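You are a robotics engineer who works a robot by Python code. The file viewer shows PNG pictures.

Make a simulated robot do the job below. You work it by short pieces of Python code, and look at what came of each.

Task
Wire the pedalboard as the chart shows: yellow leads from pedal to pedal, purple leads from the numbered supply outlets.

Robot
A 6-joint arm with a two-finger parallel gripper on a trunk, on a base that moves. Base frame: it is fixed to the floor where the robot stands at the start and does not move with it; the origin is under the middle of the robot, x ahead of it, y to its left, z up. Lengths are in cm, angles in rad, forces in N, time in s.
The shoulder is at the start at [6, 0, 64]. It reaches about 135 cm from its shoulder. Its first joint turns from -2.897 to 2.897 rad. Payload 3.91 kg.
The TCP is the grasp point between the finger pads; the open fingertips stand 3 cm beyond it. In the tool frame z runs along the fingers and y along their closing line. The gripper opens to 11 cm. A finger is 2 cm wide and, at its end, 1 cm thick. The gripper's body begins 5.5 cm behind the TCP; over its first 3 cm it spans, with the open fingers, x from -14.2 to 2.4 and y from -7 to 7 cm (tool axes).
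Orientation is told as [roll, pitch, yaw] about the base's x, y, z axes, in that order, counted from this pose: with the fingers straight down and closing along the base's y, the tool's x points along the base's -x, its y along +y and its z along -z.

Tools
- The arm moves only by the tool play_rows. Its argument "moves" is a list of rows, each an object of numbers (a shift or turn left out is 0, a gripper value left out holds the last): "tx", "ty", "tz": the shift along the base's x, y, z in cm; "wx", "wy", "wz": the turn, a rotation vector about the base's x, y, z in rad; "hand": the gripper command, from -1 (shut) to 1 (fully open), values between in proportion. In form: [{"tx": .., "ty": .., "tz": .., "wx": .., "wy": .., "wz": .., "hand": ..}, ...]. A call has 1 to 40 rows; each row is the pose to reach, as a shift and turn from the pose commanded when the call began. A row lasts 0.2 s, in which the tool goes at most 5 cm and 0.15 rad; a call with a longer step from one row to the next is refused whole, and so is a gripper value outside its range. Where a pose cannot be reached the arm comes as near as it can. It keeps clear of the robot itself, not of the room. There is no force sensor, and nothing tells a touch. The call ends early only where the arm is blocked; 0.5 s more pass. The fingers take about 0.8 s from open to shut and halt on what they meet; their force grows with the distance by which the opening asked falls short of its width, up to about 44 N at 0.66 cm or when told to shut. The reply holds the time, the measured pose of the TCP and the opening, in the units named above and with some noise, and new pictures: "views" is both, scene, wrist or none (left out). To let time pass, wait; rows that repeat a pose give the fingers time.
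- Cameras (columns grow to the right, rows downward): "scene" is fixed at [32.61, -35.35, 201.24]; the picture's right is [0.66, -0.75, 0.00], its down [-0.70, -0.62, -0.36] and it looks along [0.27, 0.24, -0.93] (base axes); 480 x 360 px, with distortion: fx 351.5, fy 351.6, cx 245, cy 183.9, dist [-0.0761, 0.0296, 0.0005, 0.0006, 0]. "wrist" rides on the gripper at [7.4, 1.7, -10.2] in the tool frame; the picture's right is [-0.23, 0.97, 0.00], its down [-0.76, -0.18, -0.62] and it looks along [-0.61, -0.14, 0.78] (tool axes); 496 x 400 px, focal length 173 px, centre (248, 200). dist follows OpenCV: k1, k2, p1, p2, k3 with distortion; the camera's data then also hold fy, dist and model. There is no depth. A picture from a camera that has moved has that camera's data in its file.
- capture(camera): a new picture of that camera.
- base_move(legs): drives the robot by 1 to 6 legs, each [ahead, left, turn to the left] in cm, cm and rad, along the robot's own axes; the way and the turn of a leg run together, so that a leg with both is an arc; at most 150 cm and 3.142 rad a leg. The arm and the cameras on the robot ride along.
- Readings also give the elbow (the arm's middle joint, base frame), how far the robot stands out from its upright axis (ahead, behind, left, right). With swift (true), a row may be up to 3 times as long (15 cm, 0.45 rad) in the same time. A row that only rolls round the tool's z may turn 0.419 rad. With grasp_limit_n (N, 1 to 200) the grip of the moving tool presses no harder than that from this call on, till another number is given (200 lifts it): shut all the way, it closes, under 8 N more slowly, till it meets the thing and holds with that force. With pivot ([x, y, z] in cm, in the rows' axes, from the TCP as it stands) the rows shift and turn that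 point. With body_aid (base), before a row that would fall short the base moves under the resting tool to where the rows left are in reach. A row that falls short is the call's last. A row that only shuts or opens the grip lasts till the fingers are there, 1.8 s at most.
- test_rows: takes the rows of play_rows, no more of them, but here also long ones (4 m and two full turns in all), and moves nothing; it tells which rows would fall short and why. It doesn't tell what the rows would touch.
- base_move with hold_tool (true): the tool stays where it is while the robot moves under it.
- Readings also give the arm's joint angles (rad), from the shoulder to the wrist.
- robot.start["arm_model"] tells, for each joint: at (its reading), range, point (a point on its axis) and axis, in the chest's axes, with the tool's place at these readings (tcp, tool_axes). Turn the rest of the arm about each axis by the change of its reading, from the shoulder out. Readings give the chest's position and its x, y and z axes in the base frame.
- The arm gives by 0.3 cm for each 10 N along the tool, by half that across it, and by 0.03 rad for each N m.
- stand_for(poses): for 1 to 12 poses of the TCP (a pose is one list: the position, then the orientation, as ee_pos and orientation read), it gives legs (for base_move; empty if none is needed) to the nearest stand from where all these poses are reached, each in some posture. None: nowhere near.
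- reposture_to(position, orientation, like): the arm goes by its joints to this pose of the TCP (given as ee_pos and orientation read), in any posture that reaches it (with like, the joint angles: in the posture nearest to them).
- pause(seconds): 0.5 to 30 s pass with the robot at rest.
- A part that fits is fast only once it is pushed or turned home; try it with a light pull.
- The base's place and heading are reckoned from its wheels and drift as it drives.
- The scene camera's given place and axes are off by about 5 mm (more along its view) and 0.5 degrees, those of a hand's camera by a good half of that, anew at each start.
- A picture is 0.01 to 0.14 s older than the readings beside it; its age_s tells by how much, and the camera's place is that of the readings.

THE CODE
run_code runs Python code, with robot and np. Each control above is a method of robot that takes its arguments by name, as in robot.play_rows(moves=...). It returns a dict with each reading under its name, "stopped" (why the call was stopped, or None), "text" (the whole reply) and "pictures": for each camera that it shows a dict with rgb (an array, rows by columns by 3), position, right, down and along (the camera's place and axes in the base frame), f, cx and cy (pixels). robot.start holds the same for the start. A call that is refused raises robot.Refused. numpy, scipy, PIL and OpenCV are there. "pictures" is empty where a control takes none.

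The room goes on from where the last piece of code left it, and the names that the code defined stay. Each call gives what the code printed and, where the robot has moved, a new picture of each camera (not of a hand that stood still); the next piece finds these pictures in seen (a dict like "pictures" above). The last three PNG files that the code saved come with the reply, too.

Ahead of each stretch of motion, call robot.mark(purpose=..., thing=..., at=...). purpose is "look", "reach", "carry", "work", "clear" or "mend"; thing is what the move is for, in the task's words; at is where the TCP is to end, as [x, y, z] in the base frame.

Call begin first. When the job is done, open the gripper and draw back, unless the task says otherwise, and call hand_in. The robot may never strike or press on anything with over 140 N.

Request:
begin()

```text
The code runs in /workdir/runs/start0.
clock: 0.0
ee_pos: [42.94, 37.13, 115.58]
orientation: [-0.001, 0.001, -0.001]
grip_width: 11.01
joint angles: [-0.791, -0.099, 0.0, 1.52, 0.0, 1.721, 0.791]
elbow: [5.11, -0.82, 123.06]
robot x, y, heading: [-0.09, 0.27, -0.002]
stands out: [57.3, 30.5, 44.2, 30.5]
chest position: [6.15, 0.0, 63.89]
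chest axes: [[1.0, 0.0, -0.002], [0.0, 1.0, -0.0011], [0.002, 0.0011, 1.0]]
at 0 s; pictures: scene, wrist
```

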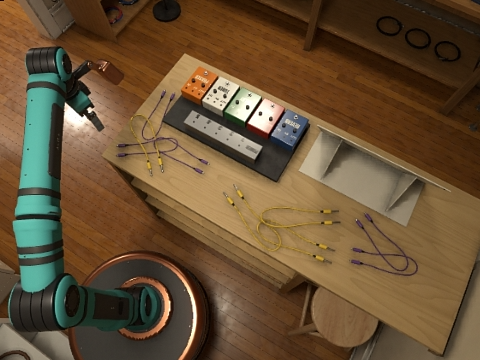

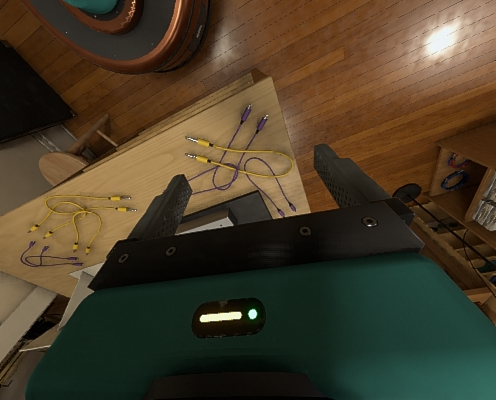

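```python
import cv2, json
from PIL import Image
s=robot.start
print({k:v for k,v in s.items() if k!='pictures'})
for k,p in s['pictures'].items():
    print(k,{a:b for a,b in p.items() if a!='rgb'})
def up(img,box=None,k=3,name='a.png'):
    im=Image.fromarray(np.asarray(img).astype(np.uint8))
    if box: im=im.crop(box)
    im=im.resize((int(im.width*k),int(im.height*k)),Image.BICUBIC); im.save(name); return im
up(s['pictures']['scene']['rgb'],None,3,'a.png')
up(s['pictures']['scene']['rgb'],(100,50,320,200),6,'b.png')
up(s['pictures']['wrist']['rgb'],None,3,'c.png')
```

```text
{'stopped': None, 'text': 'clock: 0.0\nee_pos: [42.94, 37.13, 115.58]\norientation: [-0.001, 0.001, -0.001]\ngrip_width: 11.01\njoint angles: [-0.791, -0.099, 0.0, 1.52, 0.0, 1.721, 0.791]\nelbow: [5.11, -0.82, 123.06]\nrobot x, y, heading: [-0.09, 0.27, -0.002]\nstands out: [57.3, 30.5, 44.2, 30.5]\nchest position: [6.15, 0.0, 63.89]\nchest axes: [[1.0, 0.0, -0.002], [0.0, 1.0, -0.0011], [0.002, 0.0011, 1.0]]', 'clock': 0.0, 'ee_pos': [42.94, 37.13, 115.58], 'orientation': [-0.001, 0.001, -0.001], 'grip_width': 11.01, 'joint angles': [-0.791, -0.099, 0.0, 1.52, 0.0, 1.721, 0.791], 'elbow': [5.11, -0.82, 123.06], 'robot x, y, heading': [-0.09, 0.27, -0.002], 'stands out': [57.3, 30.5, 44.2, 30.5], 'chest position': [6.15, 0.0, 63.89], 'chest axes': [[1.0, 0.0, -0.002], [0.0, 1.0, -0.0011], [0.002, 0.0011, 1.0]], 'arm_model': {'at': [-0.79063, -0.09983, 0.0, 1.52018, -0.0007, 1.72037, 0.79046], 'range': [[-2.86234, 2.86234], [-1.46608, 2.05949], [0.0, 0.0], [0.03491, 2.56563], [-2.86234, 2.86234], [-2.00713, 2.00713], [-3.00197, 3.00197]], 'point': [[-0.1, -0.05, -14.94], [-0.13, -0.07, 0.06], [-1.41, -1.35, 17.76], [-1.17, -1.06, 59.51], [10.51, 10.74, 66.74], [36.38, 36.89, 72.4], [36.4, 36.89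, 65.4]], 'axis': [[0.002, 0.0011, -1.0], [-0.7107, 0.7035, -0.0007], [0.0, 0.0, 0.0], [-0.7107, 0.7035, -0.0007], [0.6952, 0.7026, 0.152], [-0.7107, 0.7035, -0.0014], [0.0032, 0.0012, -1.0]], 'slides': [False, False, False, False, False, False, False], 'tcp': [36.44, 36.91, 51.9], 'tool_axes': [[-1.0, 0.0, -0.0032], [0.0, 1.0, 0.0012], [0.0032, 0.0012, -1.0]]}}
scene {'position': array([ 32.61, -35.35, 201.24]), 'right': array([ 0.6618, -0.7497,  0.    ]), 'down': array([-0.6982, -0.6164, -0.3641]), 'along': array([ 0.273 ,  0.241 , -0.9314]), 'f': 351.5, 'cx': 245.0, 'cy': 183.9, 'fy': 351.6, 'dist': array([-0.0761,  0.0296,  0.0005,  0.0006,  0.    ]), 'model': 'radial', 'age_s': 0.039}
wrist {'position': array([ 35.4 ,  39.  , 125.88]), 'right': array([ 0.2272,  0.9738, -0.    ]), 'down': array([ 0.7614, -0.1776,  0.6235]), 'along': array([ 0.6072, -0.1417, -0.7819]), 'f': 172.9, 'cx': 248.0, 'cy': 200.0, 'age_s': 0.028}
at 0 s; pictures: a.png, b.png, c.png
```

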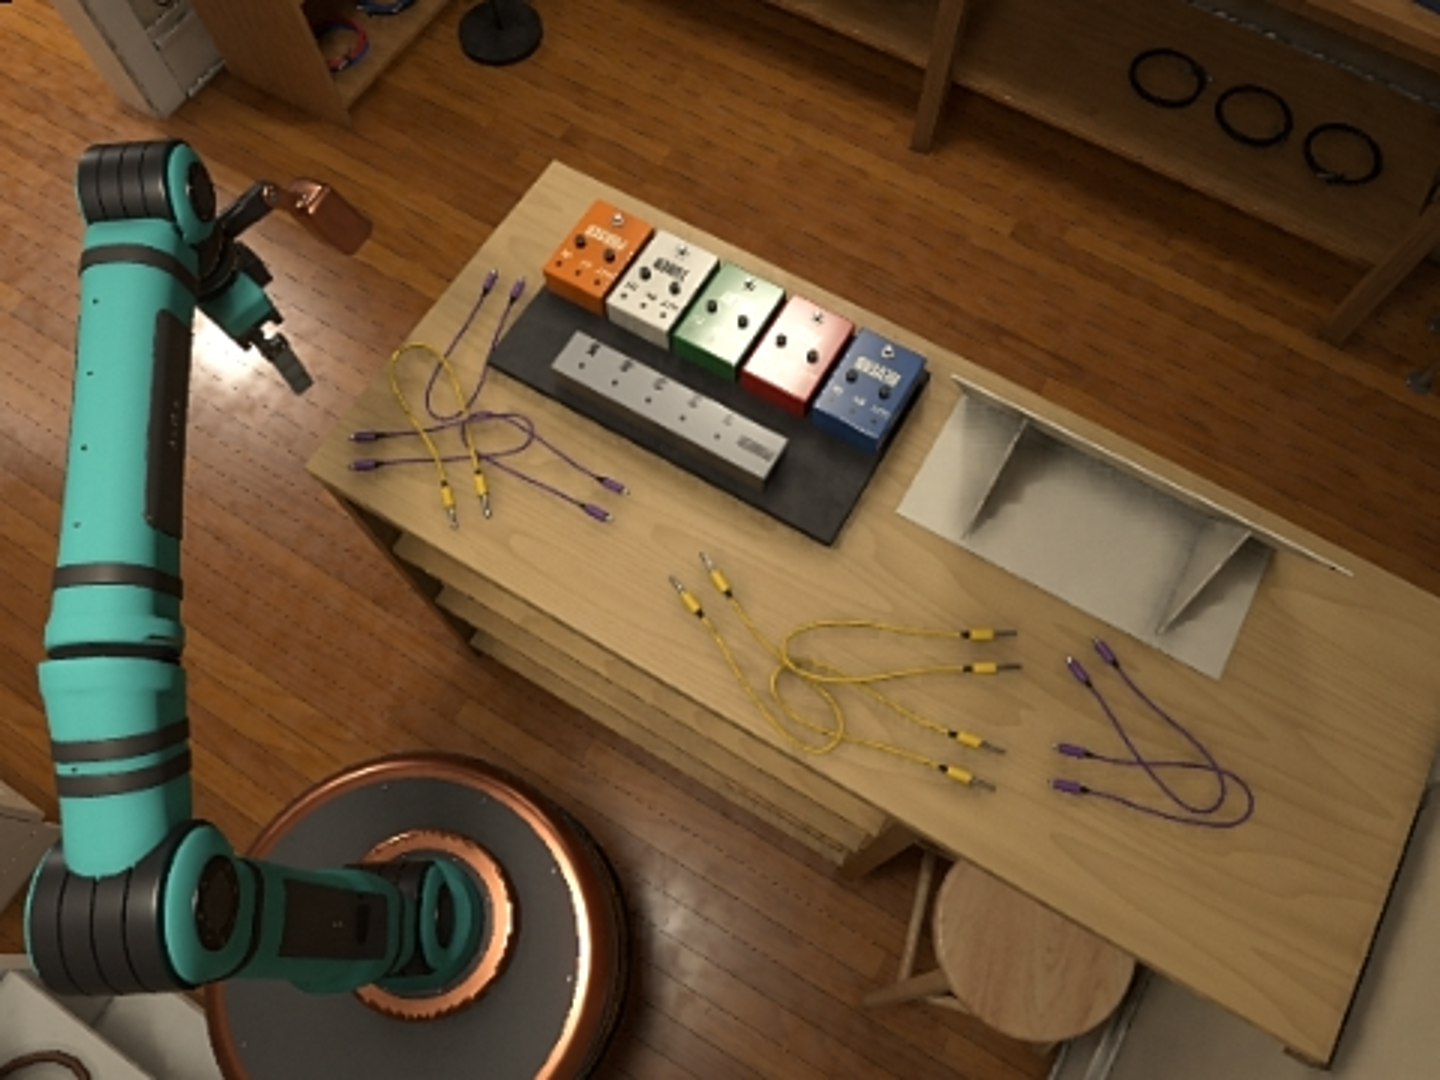

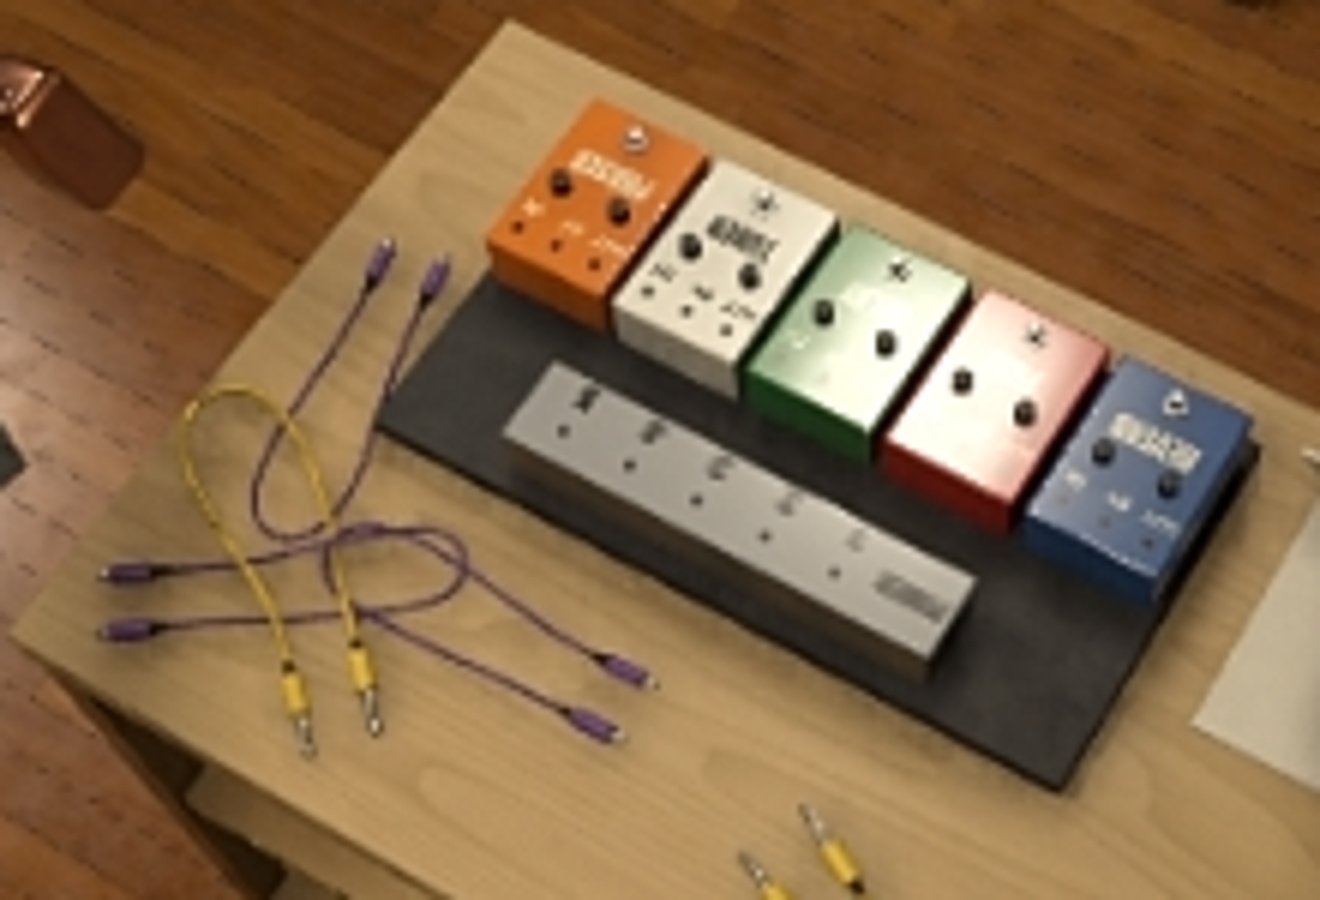

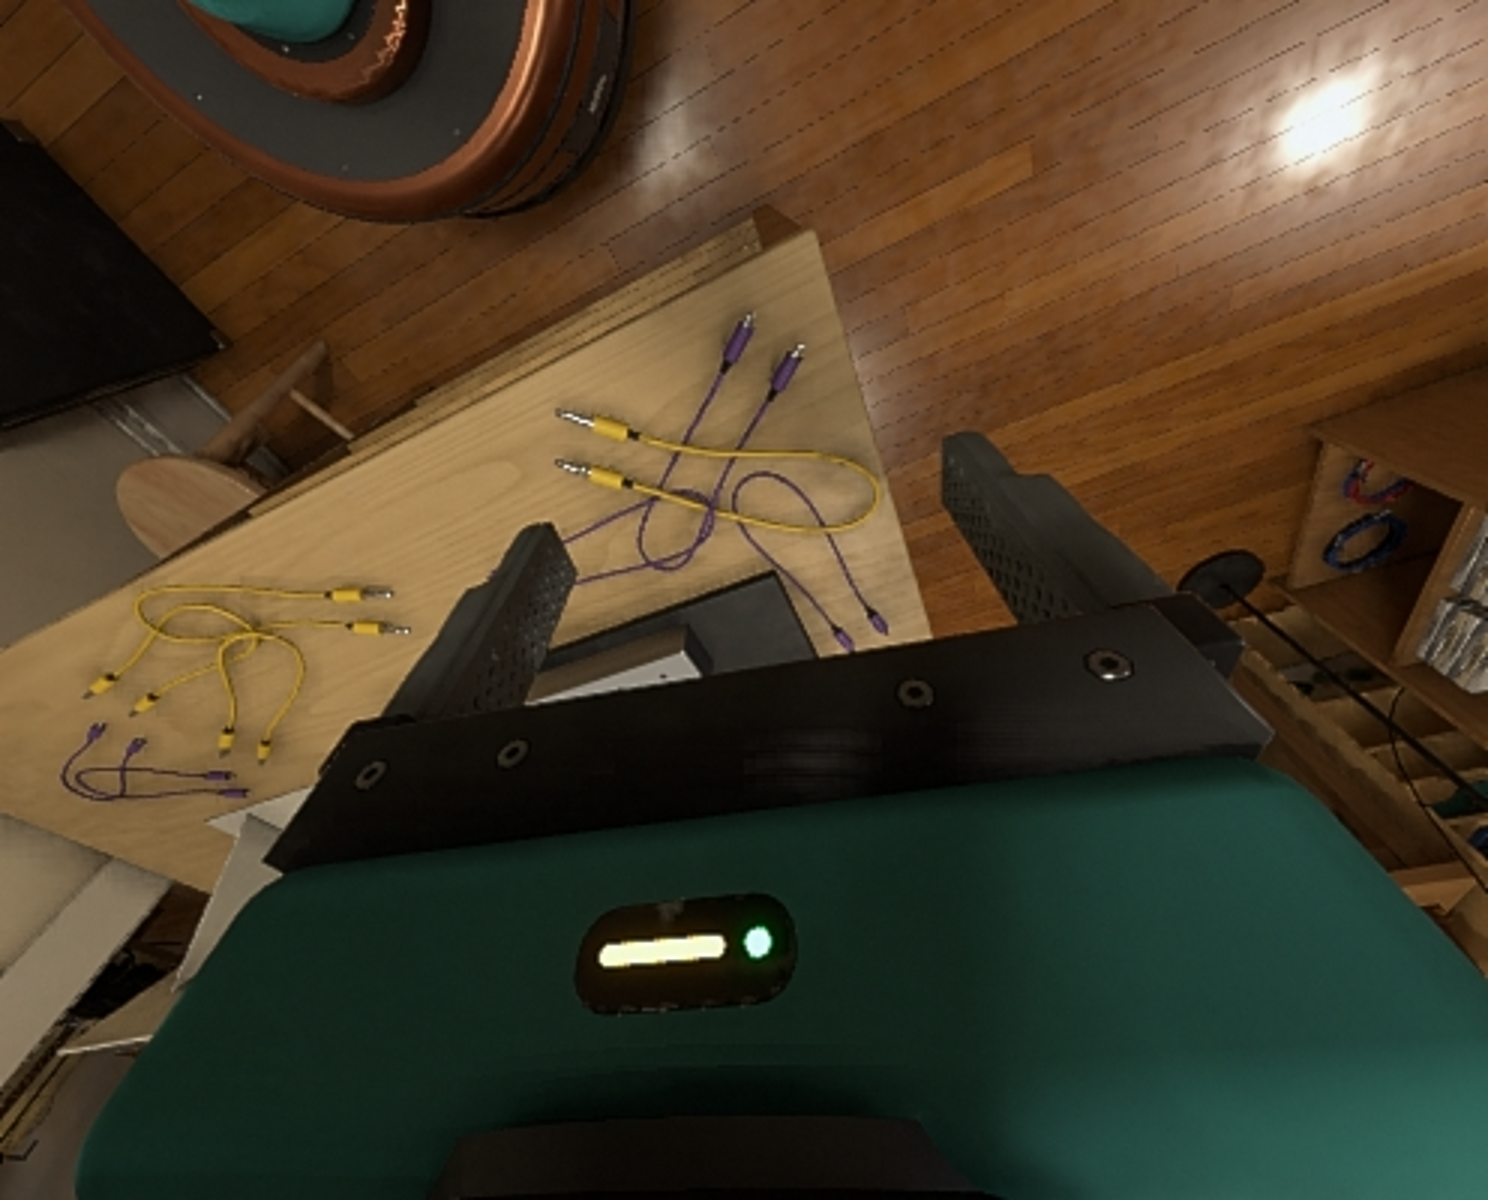

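```python
import time, datetime
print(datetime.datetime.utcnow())
from scipy.spatial.transform import Rotation as Rot
def cap(cam,n=1):
    ims=[];
    for i in range(n):
        r=robot.capture(camera=cam); p=r['pictures'][cam]; ims.append(p['rgb'].astype(np.float32))
    q=dict(p); q['rgb']=np.mean(ims,0); q['r']={k:v for k,v in r.items() if k!='pictures'}
    return q
def ray(p,u,v):
    if 'dist' in p and p.get('dist') is not None:
        K=np.array([[p['f'],0,p['cx']],[0,p.get('fy',p['f']),p['cy']],[0,0,1.]])
        x,y=cv2.undistortPoints(np.array([[[u,v]]],float),K,np.array(p['dist'],float))[0,0]
    else:
        x,y=(u-p['cx'])/p['f'],(v-p['cy'])/p['f']
    d=np.array(p['along'])+x*np.array(p['right'])+y*np.array(p['down'])
    return np.array(p['position'],float),d/np.linalg.norm(d)
def proj(p,P):
    P=np.atleast_2d(np.array(P,float))-np.array(p['position'])
    z=P@np.array(p['along']); x=P@np.array(p['right'])/z; y=P@np.array(p['down'])/z
    if 'dist' in p and p.get('dist') is not None:
        k1,k2,p1,p2,k3=p['dist']; r2=x*x+y*y; f=1+k1*r2+k2*r2*r2+k3*r2**3
        x,y=x*f+2*p1*x*y+p2*(r2+2*x*x), y*f+p1*(r2+2*y*y)+2*p2*x*y
    return np.stack([p['cx']+p['f']*x,p['cy']+p.get('fy',p['f'])*y],-1)
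def onz(p,u,v,z):
    o,d=ray(p,u,v); return o+d*(z-o[2])/d[2]
def tri(*obs):
    A=np.zeros((3,3));b=np.zeros(3);rs=[]
    for p,u,v in obs:
        o,d=ray(p,u,v);M=np.eye(3)-np.outer(d,d);A+=M;b+=M@o;rs.append((o,M))
    X=np.linalg.solve(A,b); return X,[round(float(np.linalg.norm(M@(X-o))),2) for o,M in rs]
np.set_printoptions(precision=2,suppress=True,linewidth=160)
t=time.time()
S0=cap('scene',8);W0=cap('wrist',8)
print(time.time()-t,S0['r']['clock'])
for n,a,b in [('corner',(306,467),(815,230)),('y1',(447,496),(612,429)),('y2',(481,484),(607,477)),('p1',(366,465),(738,344)),('p2',(366,437),(785,372)),('y3',(692,602),(347,595)),('y4',(720,581),(367,628)),('p',(490,283),(879,624)),('board',(486,362),(775,571))]:
    print(n,tri((S0,a[0]/3-.33,a[1]/3-.33),(W0,b[0]/3-.33,b[1]/3-.33)))
up(S0['rgb'],(100,50,320,200),6,'b.png')
up(S0['rgb'],(210,110,460,290),6,'a.png')
```

```text
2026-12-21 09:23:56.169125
Traceback (most recent call last):
  File "code2", line 36, in <module>
    print(time.time()-t,S0['r']['clock'])
                        ~~~~~~~^^^^^^^^^
KeyError: 'clock'
at 0 s; pictures: none, as the robot has not moved
```

```python
print(S0['r'])
for n,a,b in [('corner',(306,467),(815,230)),('y1',(447,496),(612,429)),('y2',(481,484),(607,477)),('p1',(366,465),(738,344)),('p2',(366,437),(785,372)),('y3',(692,602),(347,595)),('y4',(720,581),(367,628)),('p',(490,283),(879,624)),('board',(486,362),(775,571))]:
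    print(n,tri((S0,a[0]/3-.33,a[1]/3-.33),(W0,b[0]/3-.33,b[1]/3-.33)))
up(S0['rgb'],(100,50,320,200),6,'b.png')
up(S0['rgb'],(210,110,460,290),6,'a.png')
```

```text
{'stopped': None, 'text': 'taken', 'taken': ''}
corner (array([39.32, 43.03, 83.73]), [0.72, 0.72])
y1 (array([48.2 , 25.5 , 85.54]), [0.69, 0.69])
y2 (array([52.02, 23.53, 85.44]), [0.74, 0.74])
p1 (array([44.53, 36.58, 84.99]), [0.61, 0.61])
p2 (array([47.17, 39.58, 84.85]), [0.57, 0.57])
y3 (array([57.7 , -5.97, 85.93]), [0.77, 0.77])
y4 (array([61.76, -6.74, 86.11]), [0.73, 0.73])
p (array([73.83, 44.71, 84.7 ]), [0.21, 0.21])
board (array([64.53, 35.51, 85.4 ]), [0.56, 0.56])
at 0 s; pictures: b.png, a.png
```

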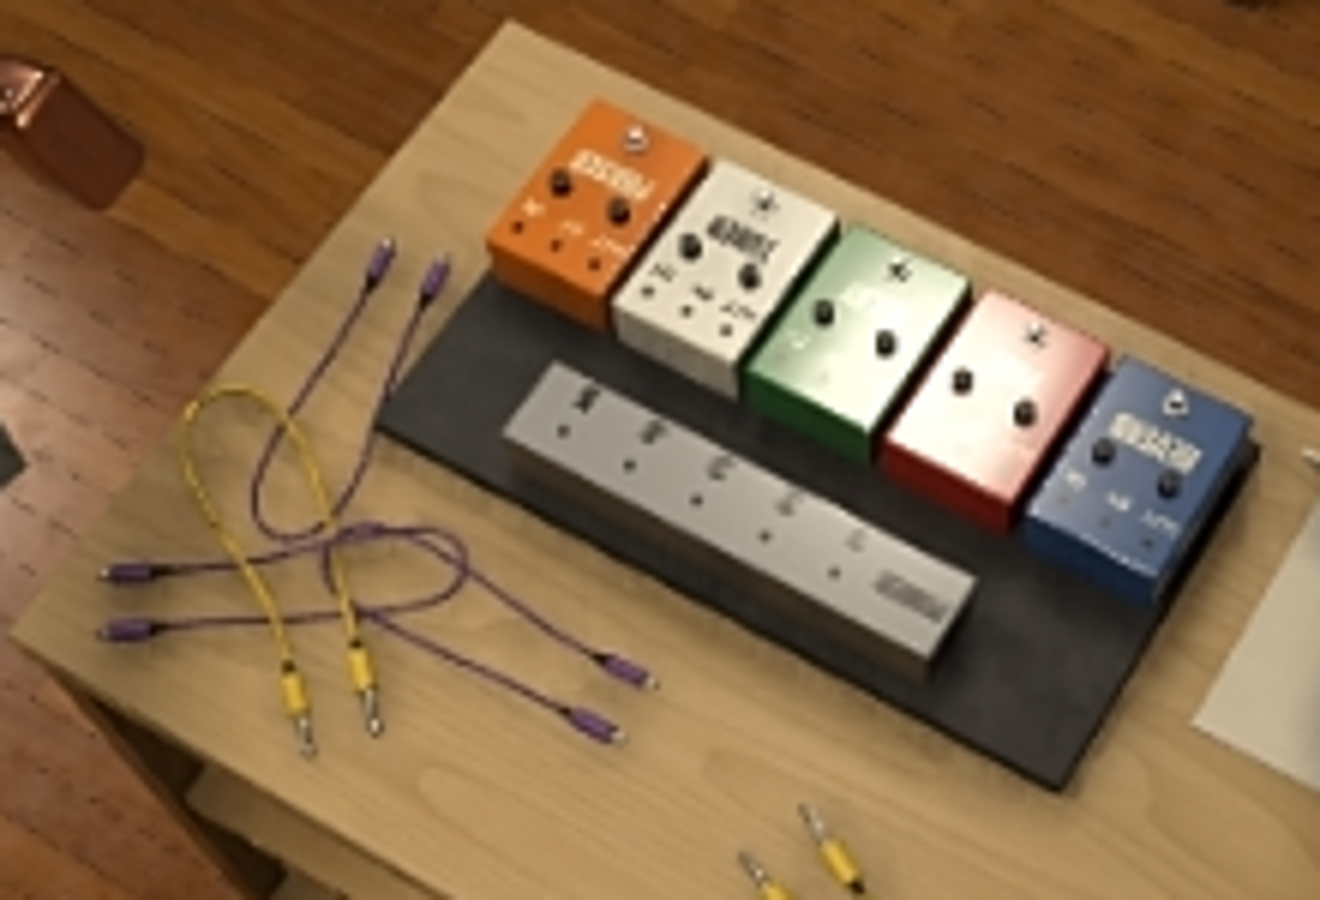

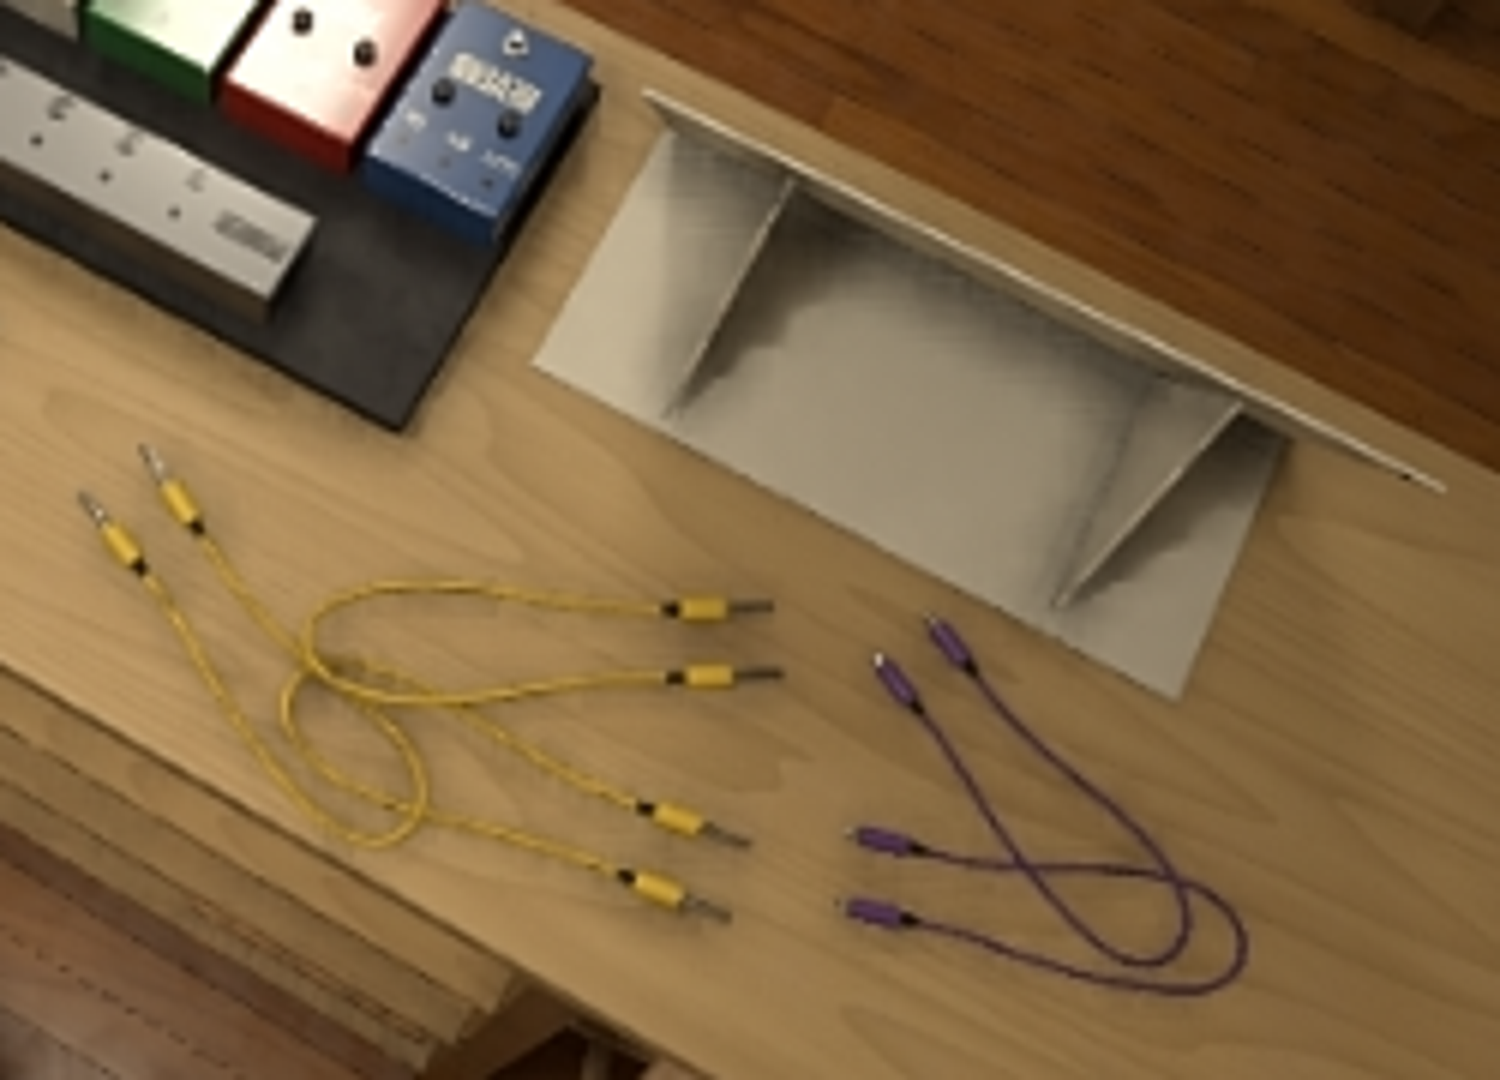

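```python
def ortho(p,z,x0,x1,y0,y1,k=8,name='a.png',grid=10):
    xs=np.arange(x1,x0,-1/k); ys=np.arange(y1,y0,-1/k)
    X,Y=np.meshgrid(xs,ys,indexing='ij')
    P=np.stack([X.ravel(),Y.ravel(),np.full(X.size,z)],1)
    uv=proj(p,P).astype(np.float32)
    bad=((P-p['position'])@np.array(p['along']))<0.5
    uv[bad]=-100
    im=cv2.remap(np.asarray(p['rgb'],np.float32),uv[:,0].reshape(X.shape),uv[:,1].reshape(X.shape),cv2.INTER_CUBIC).clip(0,255).astype(np.uint8).copy()
    if grid:
        ov=im.copy()
        for x in np.arange(np.ceil(x0/grid)*grid,x1,grid):
            r=int((x1-x)*k);cv2.line(ov,(0,r),(im.shape[1],r),(0,255,255),1);cv2.putText(im,'%g'%x,(2,r-2),0,.45,(0,255,255),1);cv2.putText(ov,'%g'%x,(2,r-2),0,.45,(0,255,255),1)
        for y in np.arange(np.ceil(y0/grid)*grid,y1,grid):
            c=int((y1-y)*k);cv2.line(ov,(c,0),(c,im.shape[0]),(0,255,255),1);cv2.putText(im,'%g'%y,(c+2,12),0,.45,(0,255,255),1);cv2.putText(ov,'%g'%y,(c+2,12),0,.45,(0,255,255),1)
        im=cv2.addWeighted(im,.7,ov,.3,0)
    if name: Image.fromarray(im).save(name)
    return im
ortho(S0,85,20,125,-105,60,9,'a.png');
def s6(u,v,z): return onz(S0,210+u/6-.42,110+v/6-.42,z)
for n,uv in [('b1',(533,362)),('b2',(1180,700)),('b3',(1288,440)),('b4',(668,130))]: print(n,s6(*uv,85))
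for z in (100,105,110,115): print(z,s6(643,92,z),s6(1445,490,z))
```

```text
b1 [ 83.52 -16.15  85.  ]
b2 [ 91.68 -57.21  85.  ]
b3 [109.9  -53.62  85.  ]
b4 [101.8  -12.66  85.  ]
100 [ 93.88 -13.1  100.  ] [103.09 -59.09 100.  ]
105 [ 90.85 -14.2  105.  ] [ 99.61 -57.92 105.  ]
110 [ 87.83 -15.3  110.  ] [ 96.13 -56.74 110.  ]
115 [ 84.8 -16.4 115. ] [ 92.65 -55.57 115.  ]
at 0 s; pictures: a.png
```

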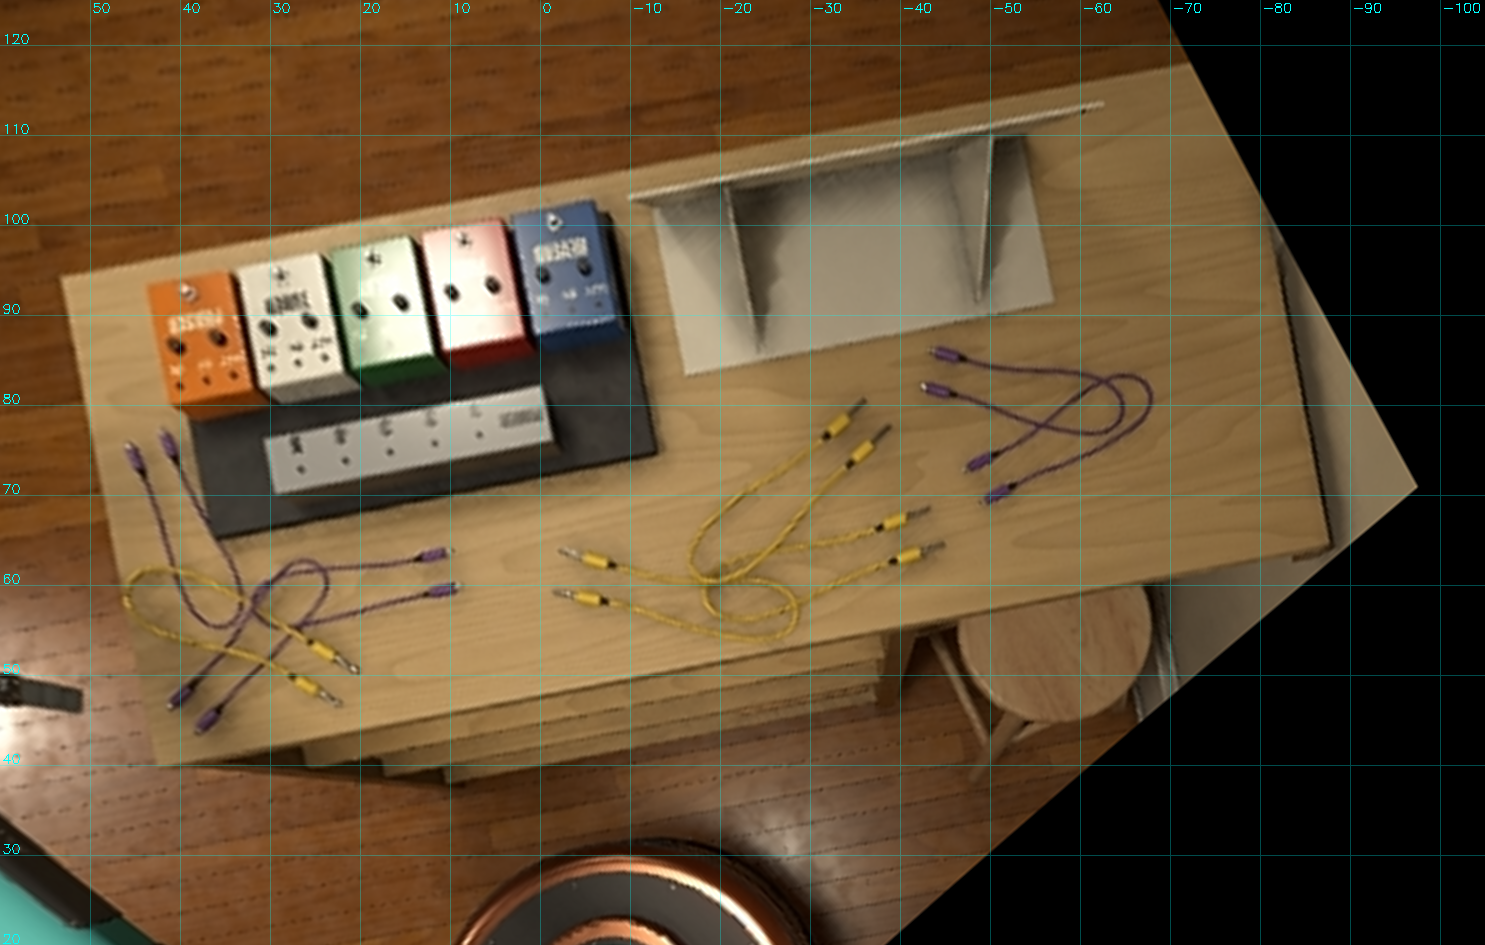

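```python
im=up(S0['rgb'],(50,40,140,140),12,'a.png')
def ony(p,u,v,y):
    o,d=ray(p,u,v); return o+d*(y-o[1])/d[1]
# draw the tool frame grid (x,z plane) in the scene picture
im=np.array(im).copy()
tcp=np.array(s['ee_pos'])
def T(x,y,z): return tcp+np.array([-x,y,-z])
def pp(P): 
    uv=proj(S0,P)[0]; return (int((uv[0]+.5-50)*12),int((uv[1]+.5-40)*12))
for x in (-15,-10,-5,0,5): cv2.line(im,pp(T(x,0,3)),pp(T(x,0,-20)),(0,255,0),1)
for z in (3,0,-5.5,-8.5,-15,-20): cv2.line(im,pp(T(-15,0,z)),pp(T(7,0,z)),(0,255,0),1)
for y in (-5.5,5.5): cv2.circle(im,pp(T(0,y,3)),4,(255,0,0),-1)
cv2.circle(im,pp(T(7.4,1.7,-10.2)),4,(255,255,0),-1)
Image.fromarray(im).save('a.png')
ortho(S0,0,-60,240,-130,170,4,'b.png',20);
```

```text
at 0 s; pictures: a.png, b.png
```

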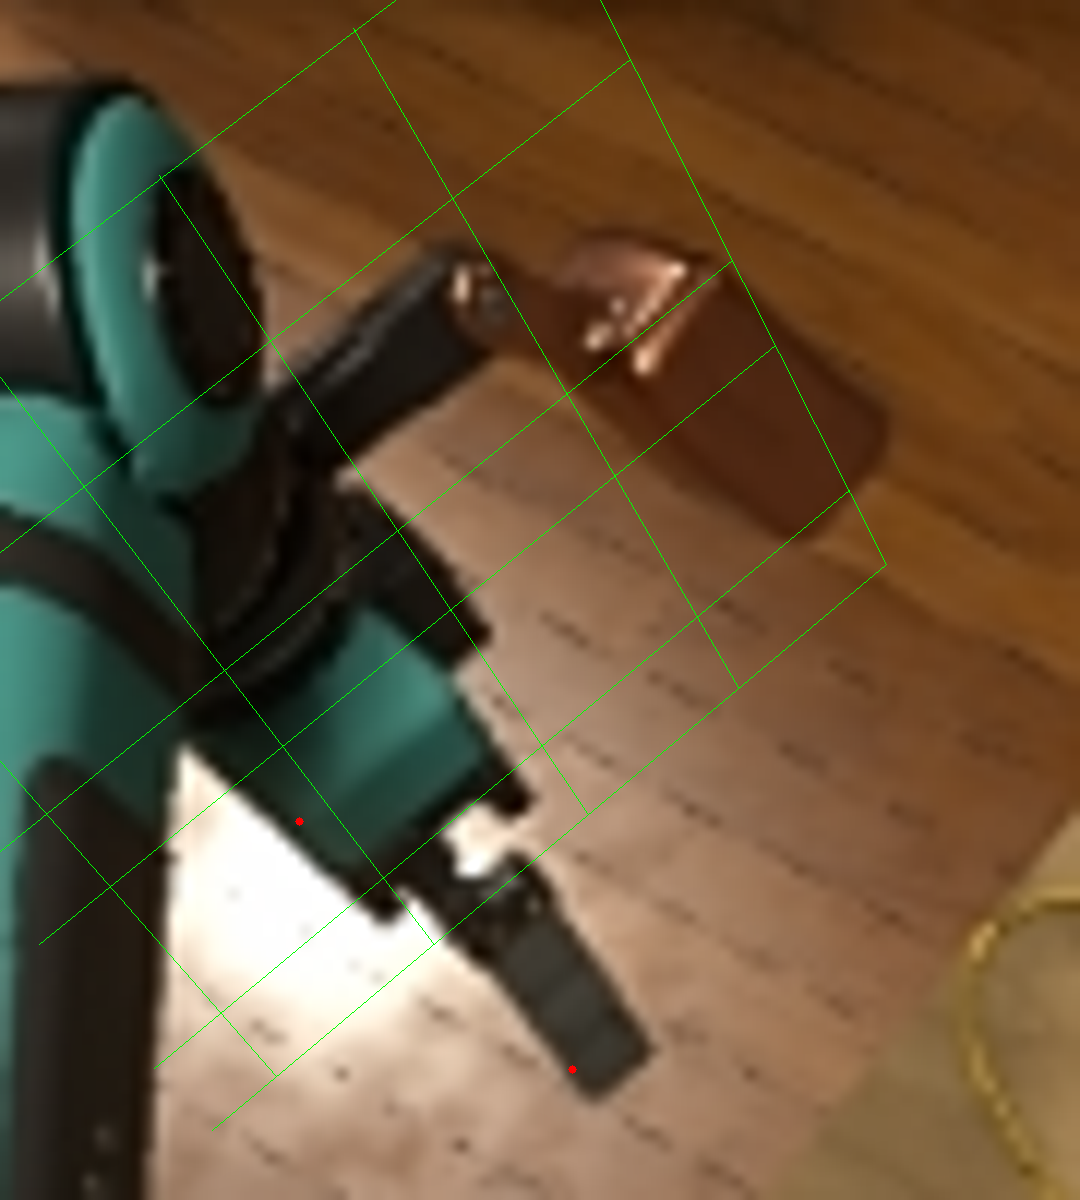

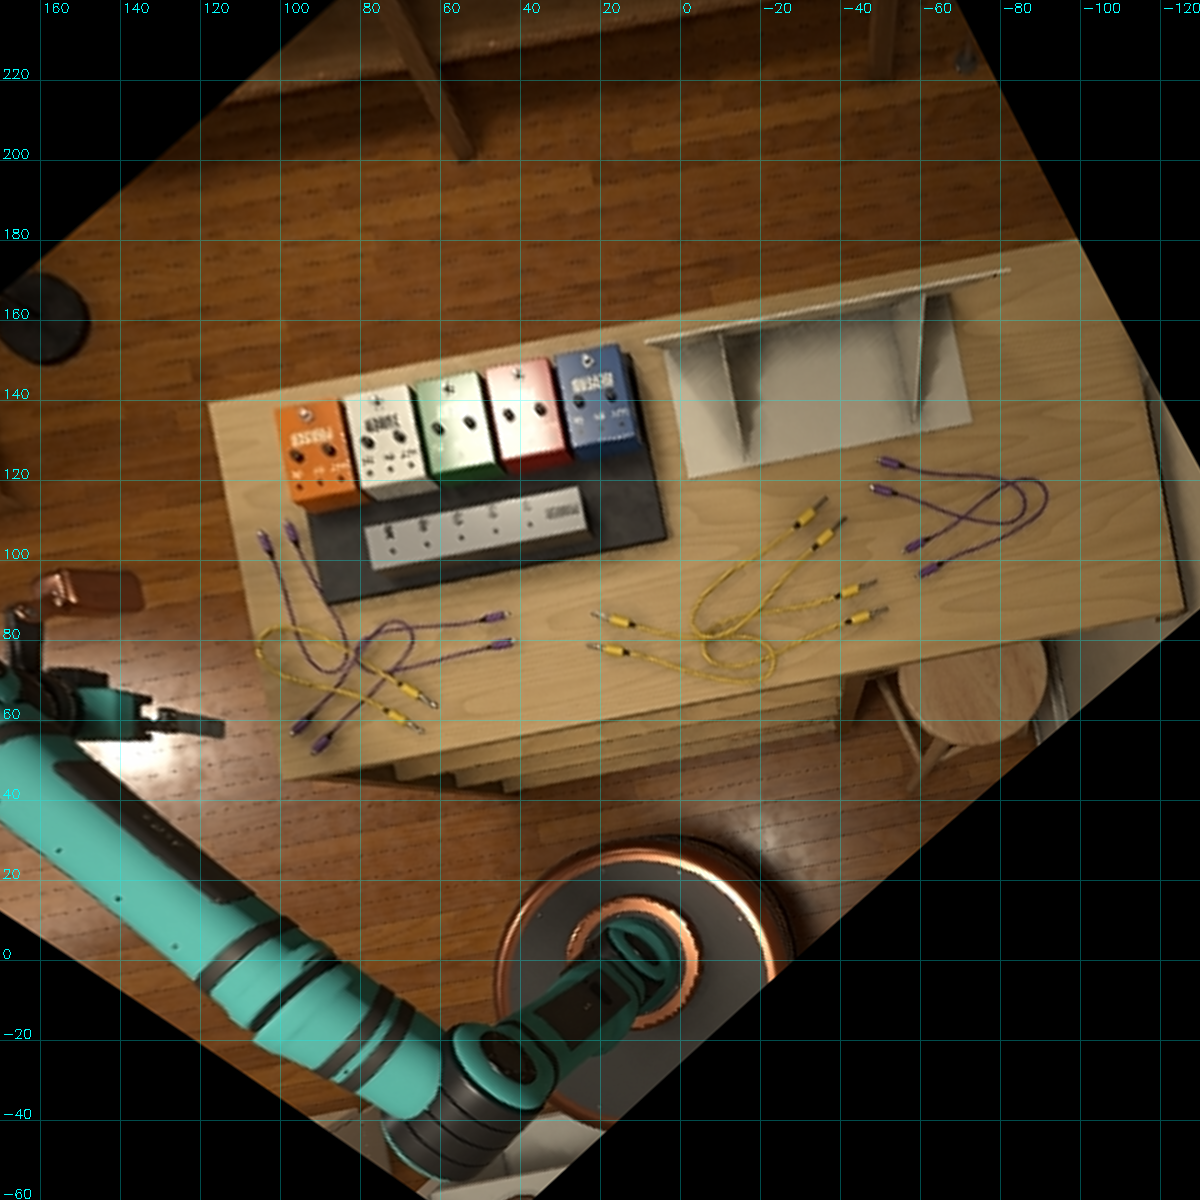

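```python
from scipy.optimize import least_squares, minimize
AM=s['arm_model']; Q0=np.array(AM['at']); PT=np.array(AM['point']); AX=np.array(AM['axis']); RG=np.array(AM['range'])
JI=[0,1,3,4,5,6]
AXn=np.array([a/np.linalg.norm(a) if np.linalg.norm(a)>0 else a for a in AX])
def rv(v): return Rot.from_rotvec(v).as_matrix()
def rod(a,t):
    K=np.array([[0,-a[2],a[1]],[a[2],0,-a[0]],[-a[1],a[0],0]]); return np.eye(3)+np.sin(t)*K+(1-np.cos(t))*K@K
R0=np.diag([-1.,1,-1])
def ori2R(o): return Rot.from_euler('xyz',o).as_matrix()@R0
def R2ori(R): return Rot.from_matrix(R@R0.T).as_euler('xyz')
CH=[np.array(s['chest position']),np.array(s['chest axes']).T]
def fk(q,ch=None,full=False):
    ch=ch or CH
    R=np.eye(3);t=np.zeros(3);pts=[];axs=[]
    for j in JI:
        pts.append(ch[0]+ch[1]@(R@PT[j]+t)); axs.append(ch[1]@R@AXn[j])
        Rj=rod(AXn[j],q[j]-Q0[j]); t=t+R@(PT[j]-Rj@PT[j]); R=R@Rj
    p=ch[0]+ch[1]@(R@np.array(AM['tcp'])+t); Rt=ch[1]@R@np.array(AM['tool_axes']).T
    return (p,Rt,np.array(pts),np.array(axs)) if full else (p,Rt)
def ik(p,R,q,ch=None,it=60):
    q=np.array(q,float).copy()
    for i in range(it):
        pp_,Rt,pts,axs=fk(q,ch,True)
        e=np.r_[p-pp_,30*Rot.from_matrix(R@Rt.T).as_rotvec()]
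        if np.linalg.norm(e)<0.02: break
        J=np.array([np.r_[np.cross(a,pp_-o),30*a] for a,o in zip(axs,pts)]).T
        dq=np.linalg.solve(J.T@J+0.5*np.eye(6),J.T@e); m=np.abs(dq).max()
        if m>0.3: dq*=0.3/m
        q[JI]+=dq; q=np.clip(q,RG[:,0],RG[:,1])
    return q,np.linalg.norm(e)
print(fk(Q0,full=True))
CAMP=np.array([7.4,1.7,-10.2])
Rs=ori2R(s['orientation']); 
CAMR=Rs.T@np.array([W0['right'],W0['down'],W0['along']]).T
print(Rs.T@(W0['position']-np.array(s['ee_pos'])),CAMR)
def camof(p,R):
    M=R@CAMR; return dict(position=p+R@CAMP,right=M[:,0],down=M[:,1],along=M[:,2],f=172.9,cx=248.,cy=200.)
mask=np.zeros((400,496),np.uint8)
cv2.fillPoly(mask,[(np.array([(0,1200),(80,1130),(265,860),(350,722),(385,712),(530,520),(555,520),(578,580),(525,703),(1040,622),(940,500),(942,435),(980,430),(1175,592),(1245,630),(1275,740),(1488,960),(1488,1200)])/3).astype(np.int32)],1)
DM=cv2.distanceTransform(np.pad(1-mask,1),cv2.DIST_L2,3)[1:-1,1:-1]
b0,b1=np.array([101.8,-12.66,85]),np.array([109.9,-53.6,85]);t0=np.array([87.2,-15.5,111])
cu=(b1-b0);cvv=t0-b0
G=np.array([b0+a*cu+b*cvv for a in np.linspace(.05,.95,7) for b in np.linspace(.08,.92,5)])
cun,cvn=cu/np.linalg.norm(cu),cvv/np.linalg.norm(cvv); cn=np.cross(cvn,cun);print(cn)
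def score(p,R):
    c=camof(p,R)
    if ((G-c['position'])@c['along']).min()<3 or (c['position']-b0)@cn<1: return -5,0,0
    uv=proj(c,G);du=proj(c,G+.1*cun)-uv;dv=proj(c,G+.1*cvn)-uv
    sv=np.linalg.svd(np.stack([du,dv],2)*10,compute_uv=False)[:,1]
    ok=(uv[:,0]>2)&(uv[:,0]<493)&(uv[:,1]>2)&(uv[:,1]<397)
    vis=np.array([o and DM[int(v),int(u)]>2 for o,(u,v) in zip(ok,uv)])
    return np.percentile(sv,15)-6*(1-vis.mean()),sv.min(),vis.mean()
from scipy.optimize import differential_evolution
def clear_chart(q,ch):
    p,R,pts,_=fk(q,ch,True)
    C=np.array([b0+a*cu+b*cvv for a in np.linspace(0,1,12) for b in (.5,.75,1)])
    P=[(pts[2]+(pts[4]-pts[2])*a,6) for a in np.linspace(0,1,12)]+[(p+R@np.array(v),r) for v,r in [((0,0,-14),5),((0,5.5,2),1.5),((0,-5.5,2),1.5),((0,5,-7),3),((0,-5,-7),3),((-12.5,3,-9.5),3),((-12.5,-3,-9.5),3),((7.4,1.7,-10.2),3)]]
    return min(min(np.linalg.norm(C-x,axis=1).min()-r,x[2]-r-94) for x,r in P)
for base in [(0,0),(13,-3)]:
    ch=[CH[0]+np.array([*base,0]),CH[1]]
    def f(x):
        q=np.zeros(7);q[JI]=x
        p,R=fk(q,ch);sc=score(p,R)[0]
        if sc<-4: return 10
        return -sc+max(0,6-clear_chart(q,ch))
    r=differential_evolution(f,[(-.3,.7),(0,1),(.3,1.2),(-1.5,1.5),(0,1.95),(-2.9,2.9)],maxiter=60,popsize=12,seed=1,polish=False)
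    q=np.zeros(7);q[JI]=r.x;p,R=fk(q,ch)
    print(base,q,p,R2ori(R),score(p,R),camof(p,R)['position'],clear_chart(q,ch))
```

```text
(array([ 42.69,  36.97, 115.68]), array([[-1.,  0.,  0.],
       [-0.,  1.,  0.],
       [-0.,  0., -1.]]), array([[  6.02,  -0.07,  48.95],
       [  6.02,  -0.07,  63.95],
       [  5.1 ,  -0.99, 123.4 ],
       [ 16.79,  10.81, 130.6 ],
       [ 42.67,  36.97, 136.18],
       [ 42.68,  36.96, 129.18]]), array([[ 0.  , -0.  , -1.  ],
       [-0.71,  0.7 , -0.  ],
       [-0.71,  0.7 , -0.  ],
       [ 0.7 ,  0.7 ,  0.15],
       [-0.71,  0.7 , -0.  ],
       [ 0.  ,  0.  , -1.  ]]))
[  7.55   1.85 -10.29] [[-0.23 -0.76 -0.61]
 [ 0.97 -0.18 -0.14]
 [-0.   -0.62  0.78]]
[0.85 0.17 0.5 ]
(0, 0) [ 0.04  0.69  0.    0.54 -0.5   1.93  2.82] [ 95.69 -12.83 111.24] [ 0.46 -0.12 -3.06] (np.float64(3.839277096378898), np.float64(3.380577844465917), np.float64(0.9714285714285714)) [103.94  -9.21 120.21] 6.137751802773525
(13, -3) [ 0.21  0.13  0.    0.55 -0.85  0.4  -1.42] [ 74.9  -21.37 179.37] [-2.22  0.37  0.73] (np.float64(11.016984161341988), np.float64(15.743347364257609), np.float64(0.0)) [ 63.01 -22.5  175.02] 22.166300090955914
at 0 s; pictures: none, as the robot has not moved
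```

```python
from scipy.spatial.transform import RotationSpline, Slerp
from scipy.interpolate import CubicSpline, PchipInterpolator
for i in range(3):
    c=robot.capture(camera='wrist')['pictures']['wrist']; print(c['position'],c['along']*100,c['right']*100)
def hcmd(w): return float(np.clip(w/11*2-1,-1,1))
class St: pass
ST=St(); ST.p=np.array(s['ee_pos'],float); ST.R=R0.copy(); ST.h=1.0; ST.q=Q0.copy(); ST.last=s
def path(wps,vl=4.0,va=0.125,p0=None,Rs=None,h0=None,ease=True):
    """wps: list of (p,R,hand or None). Smooth curve through them -> list of (p,R,h)"""
    P=[ST.p if p0 is None else p0];RR=[ST.R if Rs is None else Rs];H=[ST.h if h0 is None else h0]
    for w in wps:
        P.append(np.array(w[0],float));RR.append(RR[-1] if w[1] is None else w[1]);H.append(H[-1] if len(w)<3 or w[2] is None else w[2])
    P=np.array(P);rr=Rot.from_matrix(np.array(RR))
    d=[max(np.linalg.norm(P[i+1]-P[i])/vl,(rr[i+1]*rr[i].inv()).magnitude()/va,1e-3) for i in range(len(P)-1)]
    t=np.r_[0,np.cumsum(d)]
    fp=PchipInterpolator(t,P) if len(P)>2 else (lambda x:np.array([np.interp(x,t,P[:,k]) for k in range(3)]).T)
    qs=rr.as_quat()
    for i in range(1,len(qs)):
        if qs[i]@qs[i-1]<0: qs[i]*=-1
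    if len(P)>2:
        fq=PchipInterpolator(t,qs); fr=lambda x:Rot.from_quat(fq(x))
    else: fr=Slerp(t,rr)
    tt=np.linspace(0,t[-1],400);pp_=fp(tt);r_=fr(tt)
    ds=np.maximum(np.linalg.norm(np.diff(pp_,axis=0),axis=1)/vl,(r_[1:]*r_[:-1].inv()).magnitude()/va)+1e-9
    S=np.r_[0,np.cumsum(ds)];L=S[-1]
    n=max(1,int(np.ceil(L+(1.0 if ease and L>1.5 else 0))))
    w=np.ones(n)
    if ease and n>=3: w[0]=.55;w[-1]=.45
    u=np.cumsum(w)/w.sum()*L
    ts=np.clip(np.interp(u,S,tt),0,t[-1]);ts[-1]=t[-1]
    return [(a,b,float(np.interp(x,t,H))) for a,b,x in zip(fp(ts),fr(ts).as_matrix(),ts)]
def torows(pl):
    rows=[]
    for p,R,h in pl:
        d=p-ST.p;w=Rot.from_matrix(R@ST.R.T).as_rotvec()
        rows.append(dict(tx=float(d[0]),ty=float(d[1]),tz=float(d[2]),wx=float(w[0]),wy=float(w[1]),wz=float(w[2]),hand=float(h)))
    return rows
def sim(pl,q=None,ch=None):
    q=ST.q if q is None else q;out=[];es=[]
    for p,R,h in pl:
        q,e=ik(p,R,q,ch);out.append(q);es.append(e)
    return np.array(out),np.array(es)
LOG=[]
def play(pl,**kw):
    r=robot.play_rows(moves=torows(pl),**kw)
    ST.p,ST.R,ST.h=pl[-1][0].copy(),pl[-1][1].copy(),pl[-1][2]; ST.q=np.array(r['joint angles']);ST.last=r
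    Rm=ori2R(r['orientation'])
    LOG.append((ST.p.copy(),ST.R.copy(),{k:v for k,v in r.items() if k!='pictures'}))
    print('t',r['clock'],'pos',r['ee_pos'],'err',np.array(r['ee_pos'])-ST.p,'rot err(deg)',np.degrees(Rot.from_matrix(Rm@ST.R.T).as_rotvec()),'grip',r['grip_width'],'q',ST.q,'stopped',r['stopped'])
    if r['stopped'] or 'short' in r['text']: print(r['text'])
    return r
def preview(p,R,name=None):
    c=camof(p,R);v,u=np.mgrid[0:400,0:496]
    d=c['along']+((u-248)/172.9)[...,None]*c['right']+((v-200)/172.9)[...,None]*c['down']
    P=c['position']+d*((87-c['position'][2])/np.minimum(d[...,2],-1e-3))[...,None]
    uv=proj(S0,P.reshape(-1,3)).astype(np.float32).reshape(400,496,2)
    im=cv2.remap(S0['rgb'],uv[...,0],uv[...,1],cv2.INTER_LINEAR).astype(np.uint8)
    C=np.array([b0,b1,b1+cvv,t0])
    if ((C-c['position'])@c['along']).min()>1: cv2.fillPoly(im,[proj(c,C).astype(np.int32)],(255,255,255))
    im[mask>0]=(0,60,50);return im
WA=(np.array([66,37,108.]),ori2R([0,0,-.75]));WB=(np.array([82,22,106.]),ori2R([0.0,0,-1.65]));WC=(np.array([89,4,107.]),ori2R([0.2,-.05,-2.4]));WD=(np.array([95.5,-12.5,111.2]),ori2R([.46,-.12,-3.04]))
ims=[preview(*w) for w in (WA,WB,WC,WD)]
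Image.fromarray(np.vstack([np.hstack(ims[:2]),np.hstack(ims[2:])])).save('a.png')
pl=path([WA,WB,WC,WD]);qs,es=sim(pl);print(len(pl),es.max(),qs[-1],min(clear_chart(q,CH) for q in qs))
print(robot.test_rows(moves=torows(pl))['text'])
```

```text
[ 35.4   39.   125.88] [ 60.72 -14.17 -78.19] [22.72 97.38 -0.  ]
[ 35.4   39.   125.88] [ 60.72 -14.17 -78.19] [22.72 97.38 -0.  ]
[ 35.4   39.   125.88] [ 60.72 -14.17 -78.19] [22.72 97.38 -0.  ]
27 0.0046232046646707175 [ 0.03  0.67  0.    0.58 -0.5   1.9   2.81] 5.612724082753499
would fall short: row 26, 27 (row 26: the arm would meet the robot's body; short by 1.9 cm and 0.07 rad; no clear posture reaches the last pose from here; it does with the base 10.0 cm ahead and 0.0 to the left; it does with the tool turned by [0.07, -0.471, 0.227] rad about the base axes; with body_aid the robot looks for a place from which the rows are in reach)
at 0 s; pictures: scene, wrist, a.png
```

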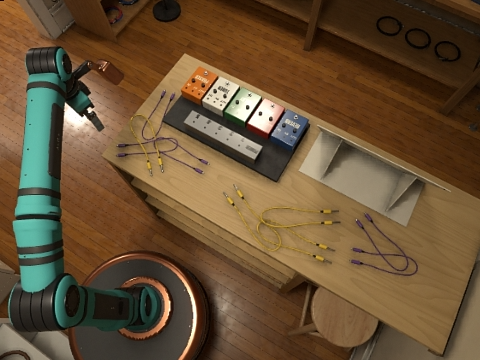

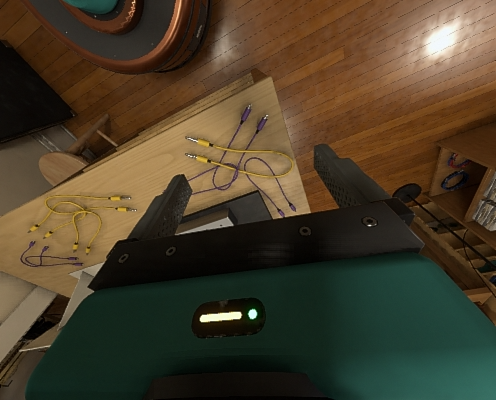

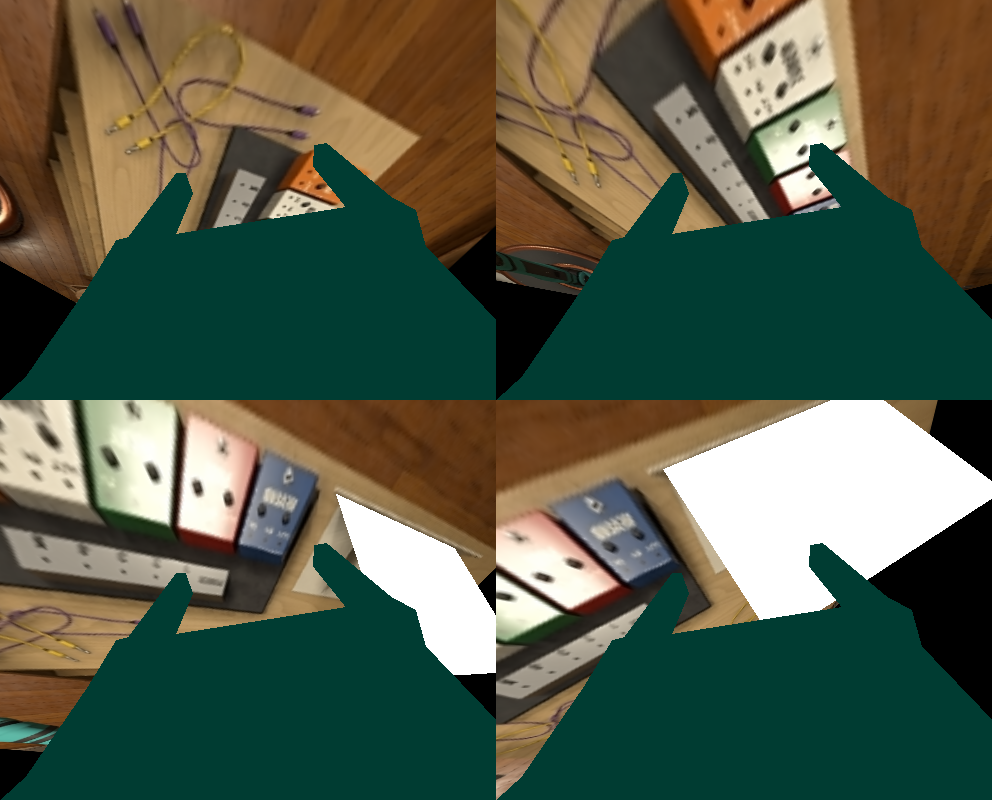

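```python
def fingermask(w):
    m=np.zeros((400,496),np.uint8)
    cv2.fillPoly(m,[(np.array([(0,1200),(80,1130),(265,860),(350,722),(1175,592),(1245,630),(1275,740),(1488,960),(1488,1200)])/3).astype(np.int32)],1)
    c=camof(np.zeros(3),np.eye(3))
    for sg in (1,-1):
        P=np.array([[x,sg*(w/2+t),z] for x in (-1,1) for z,tt in ((3,1),(-5,2)) for t in (0,tt)])
        cv2.fillConvexPoly(m,cv2.convexHull(proj(c,P).astype(np.int32)),1)
    return m
mask=fingermask(3.2);DM=cv2.distanceTransform(np.pad(1-mask,1),cv2.DIST_L2,3)[1:-1,1:-1]
res=[]
for seed in (1,2):
    ch=CH
    def f(x):
        q=np.zeros(7);q[JI]=x
        p,R=fk(q,ch);sc,mn,vis=score(p,R)
        if sc<-4 or vis<.5: return 10
        return -min(sc,6)+8*(1-vis)+max(0,6.5-clear_chart(q,ch))
    r=differential_evolution(f,[(-.3,.5),(0.3,1),(.3,1.0),(-1.2,1.2),(1,1.74),(1.2,2.9)],maxiter=70,popsize=12,seed=seed,polish=False)
    q=np.zeros(7);q[JI]=r.x;p,R=fk(q,ch);res.append((p,R))
    print(q,p,R2ori(R),score(p,R),camof(p,R)['position'],clear_chart(q,ch))
    print(robot.test_rows(moves=torows(path([WA,WB,WC,(p,R)])))['text'])
Image.fromarray(np.hstack([preview(*w) for w in res])).save('a.png')
```

```text
[ 0.13  0.66  0.    0.46 -0.84  1.7   2.68] [ 93.91 -26.51 122.77] [ 0.86  0.02 -3.06] (np.float64(2.6281025832808833), np.float64(2.0648261788515905), np.float64(1.0)) [100.62 -19.31 130.82] 6.506016966956869
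every row is in reach
[ 0.11  0.65  0.    0.46 -0.87  1.74  2.71] [ 93.41 -25.34 123.  ] [ 0.87  0.02 -3.1 ] (np.float64(2.65640173520604), np.float64(2.103944474671393), np.float64(1.0)) [100.35 -18.33 131.02] 6.567127742250566
every row is in reach
at 0 s; pictures: scene, wrist, a.png
```

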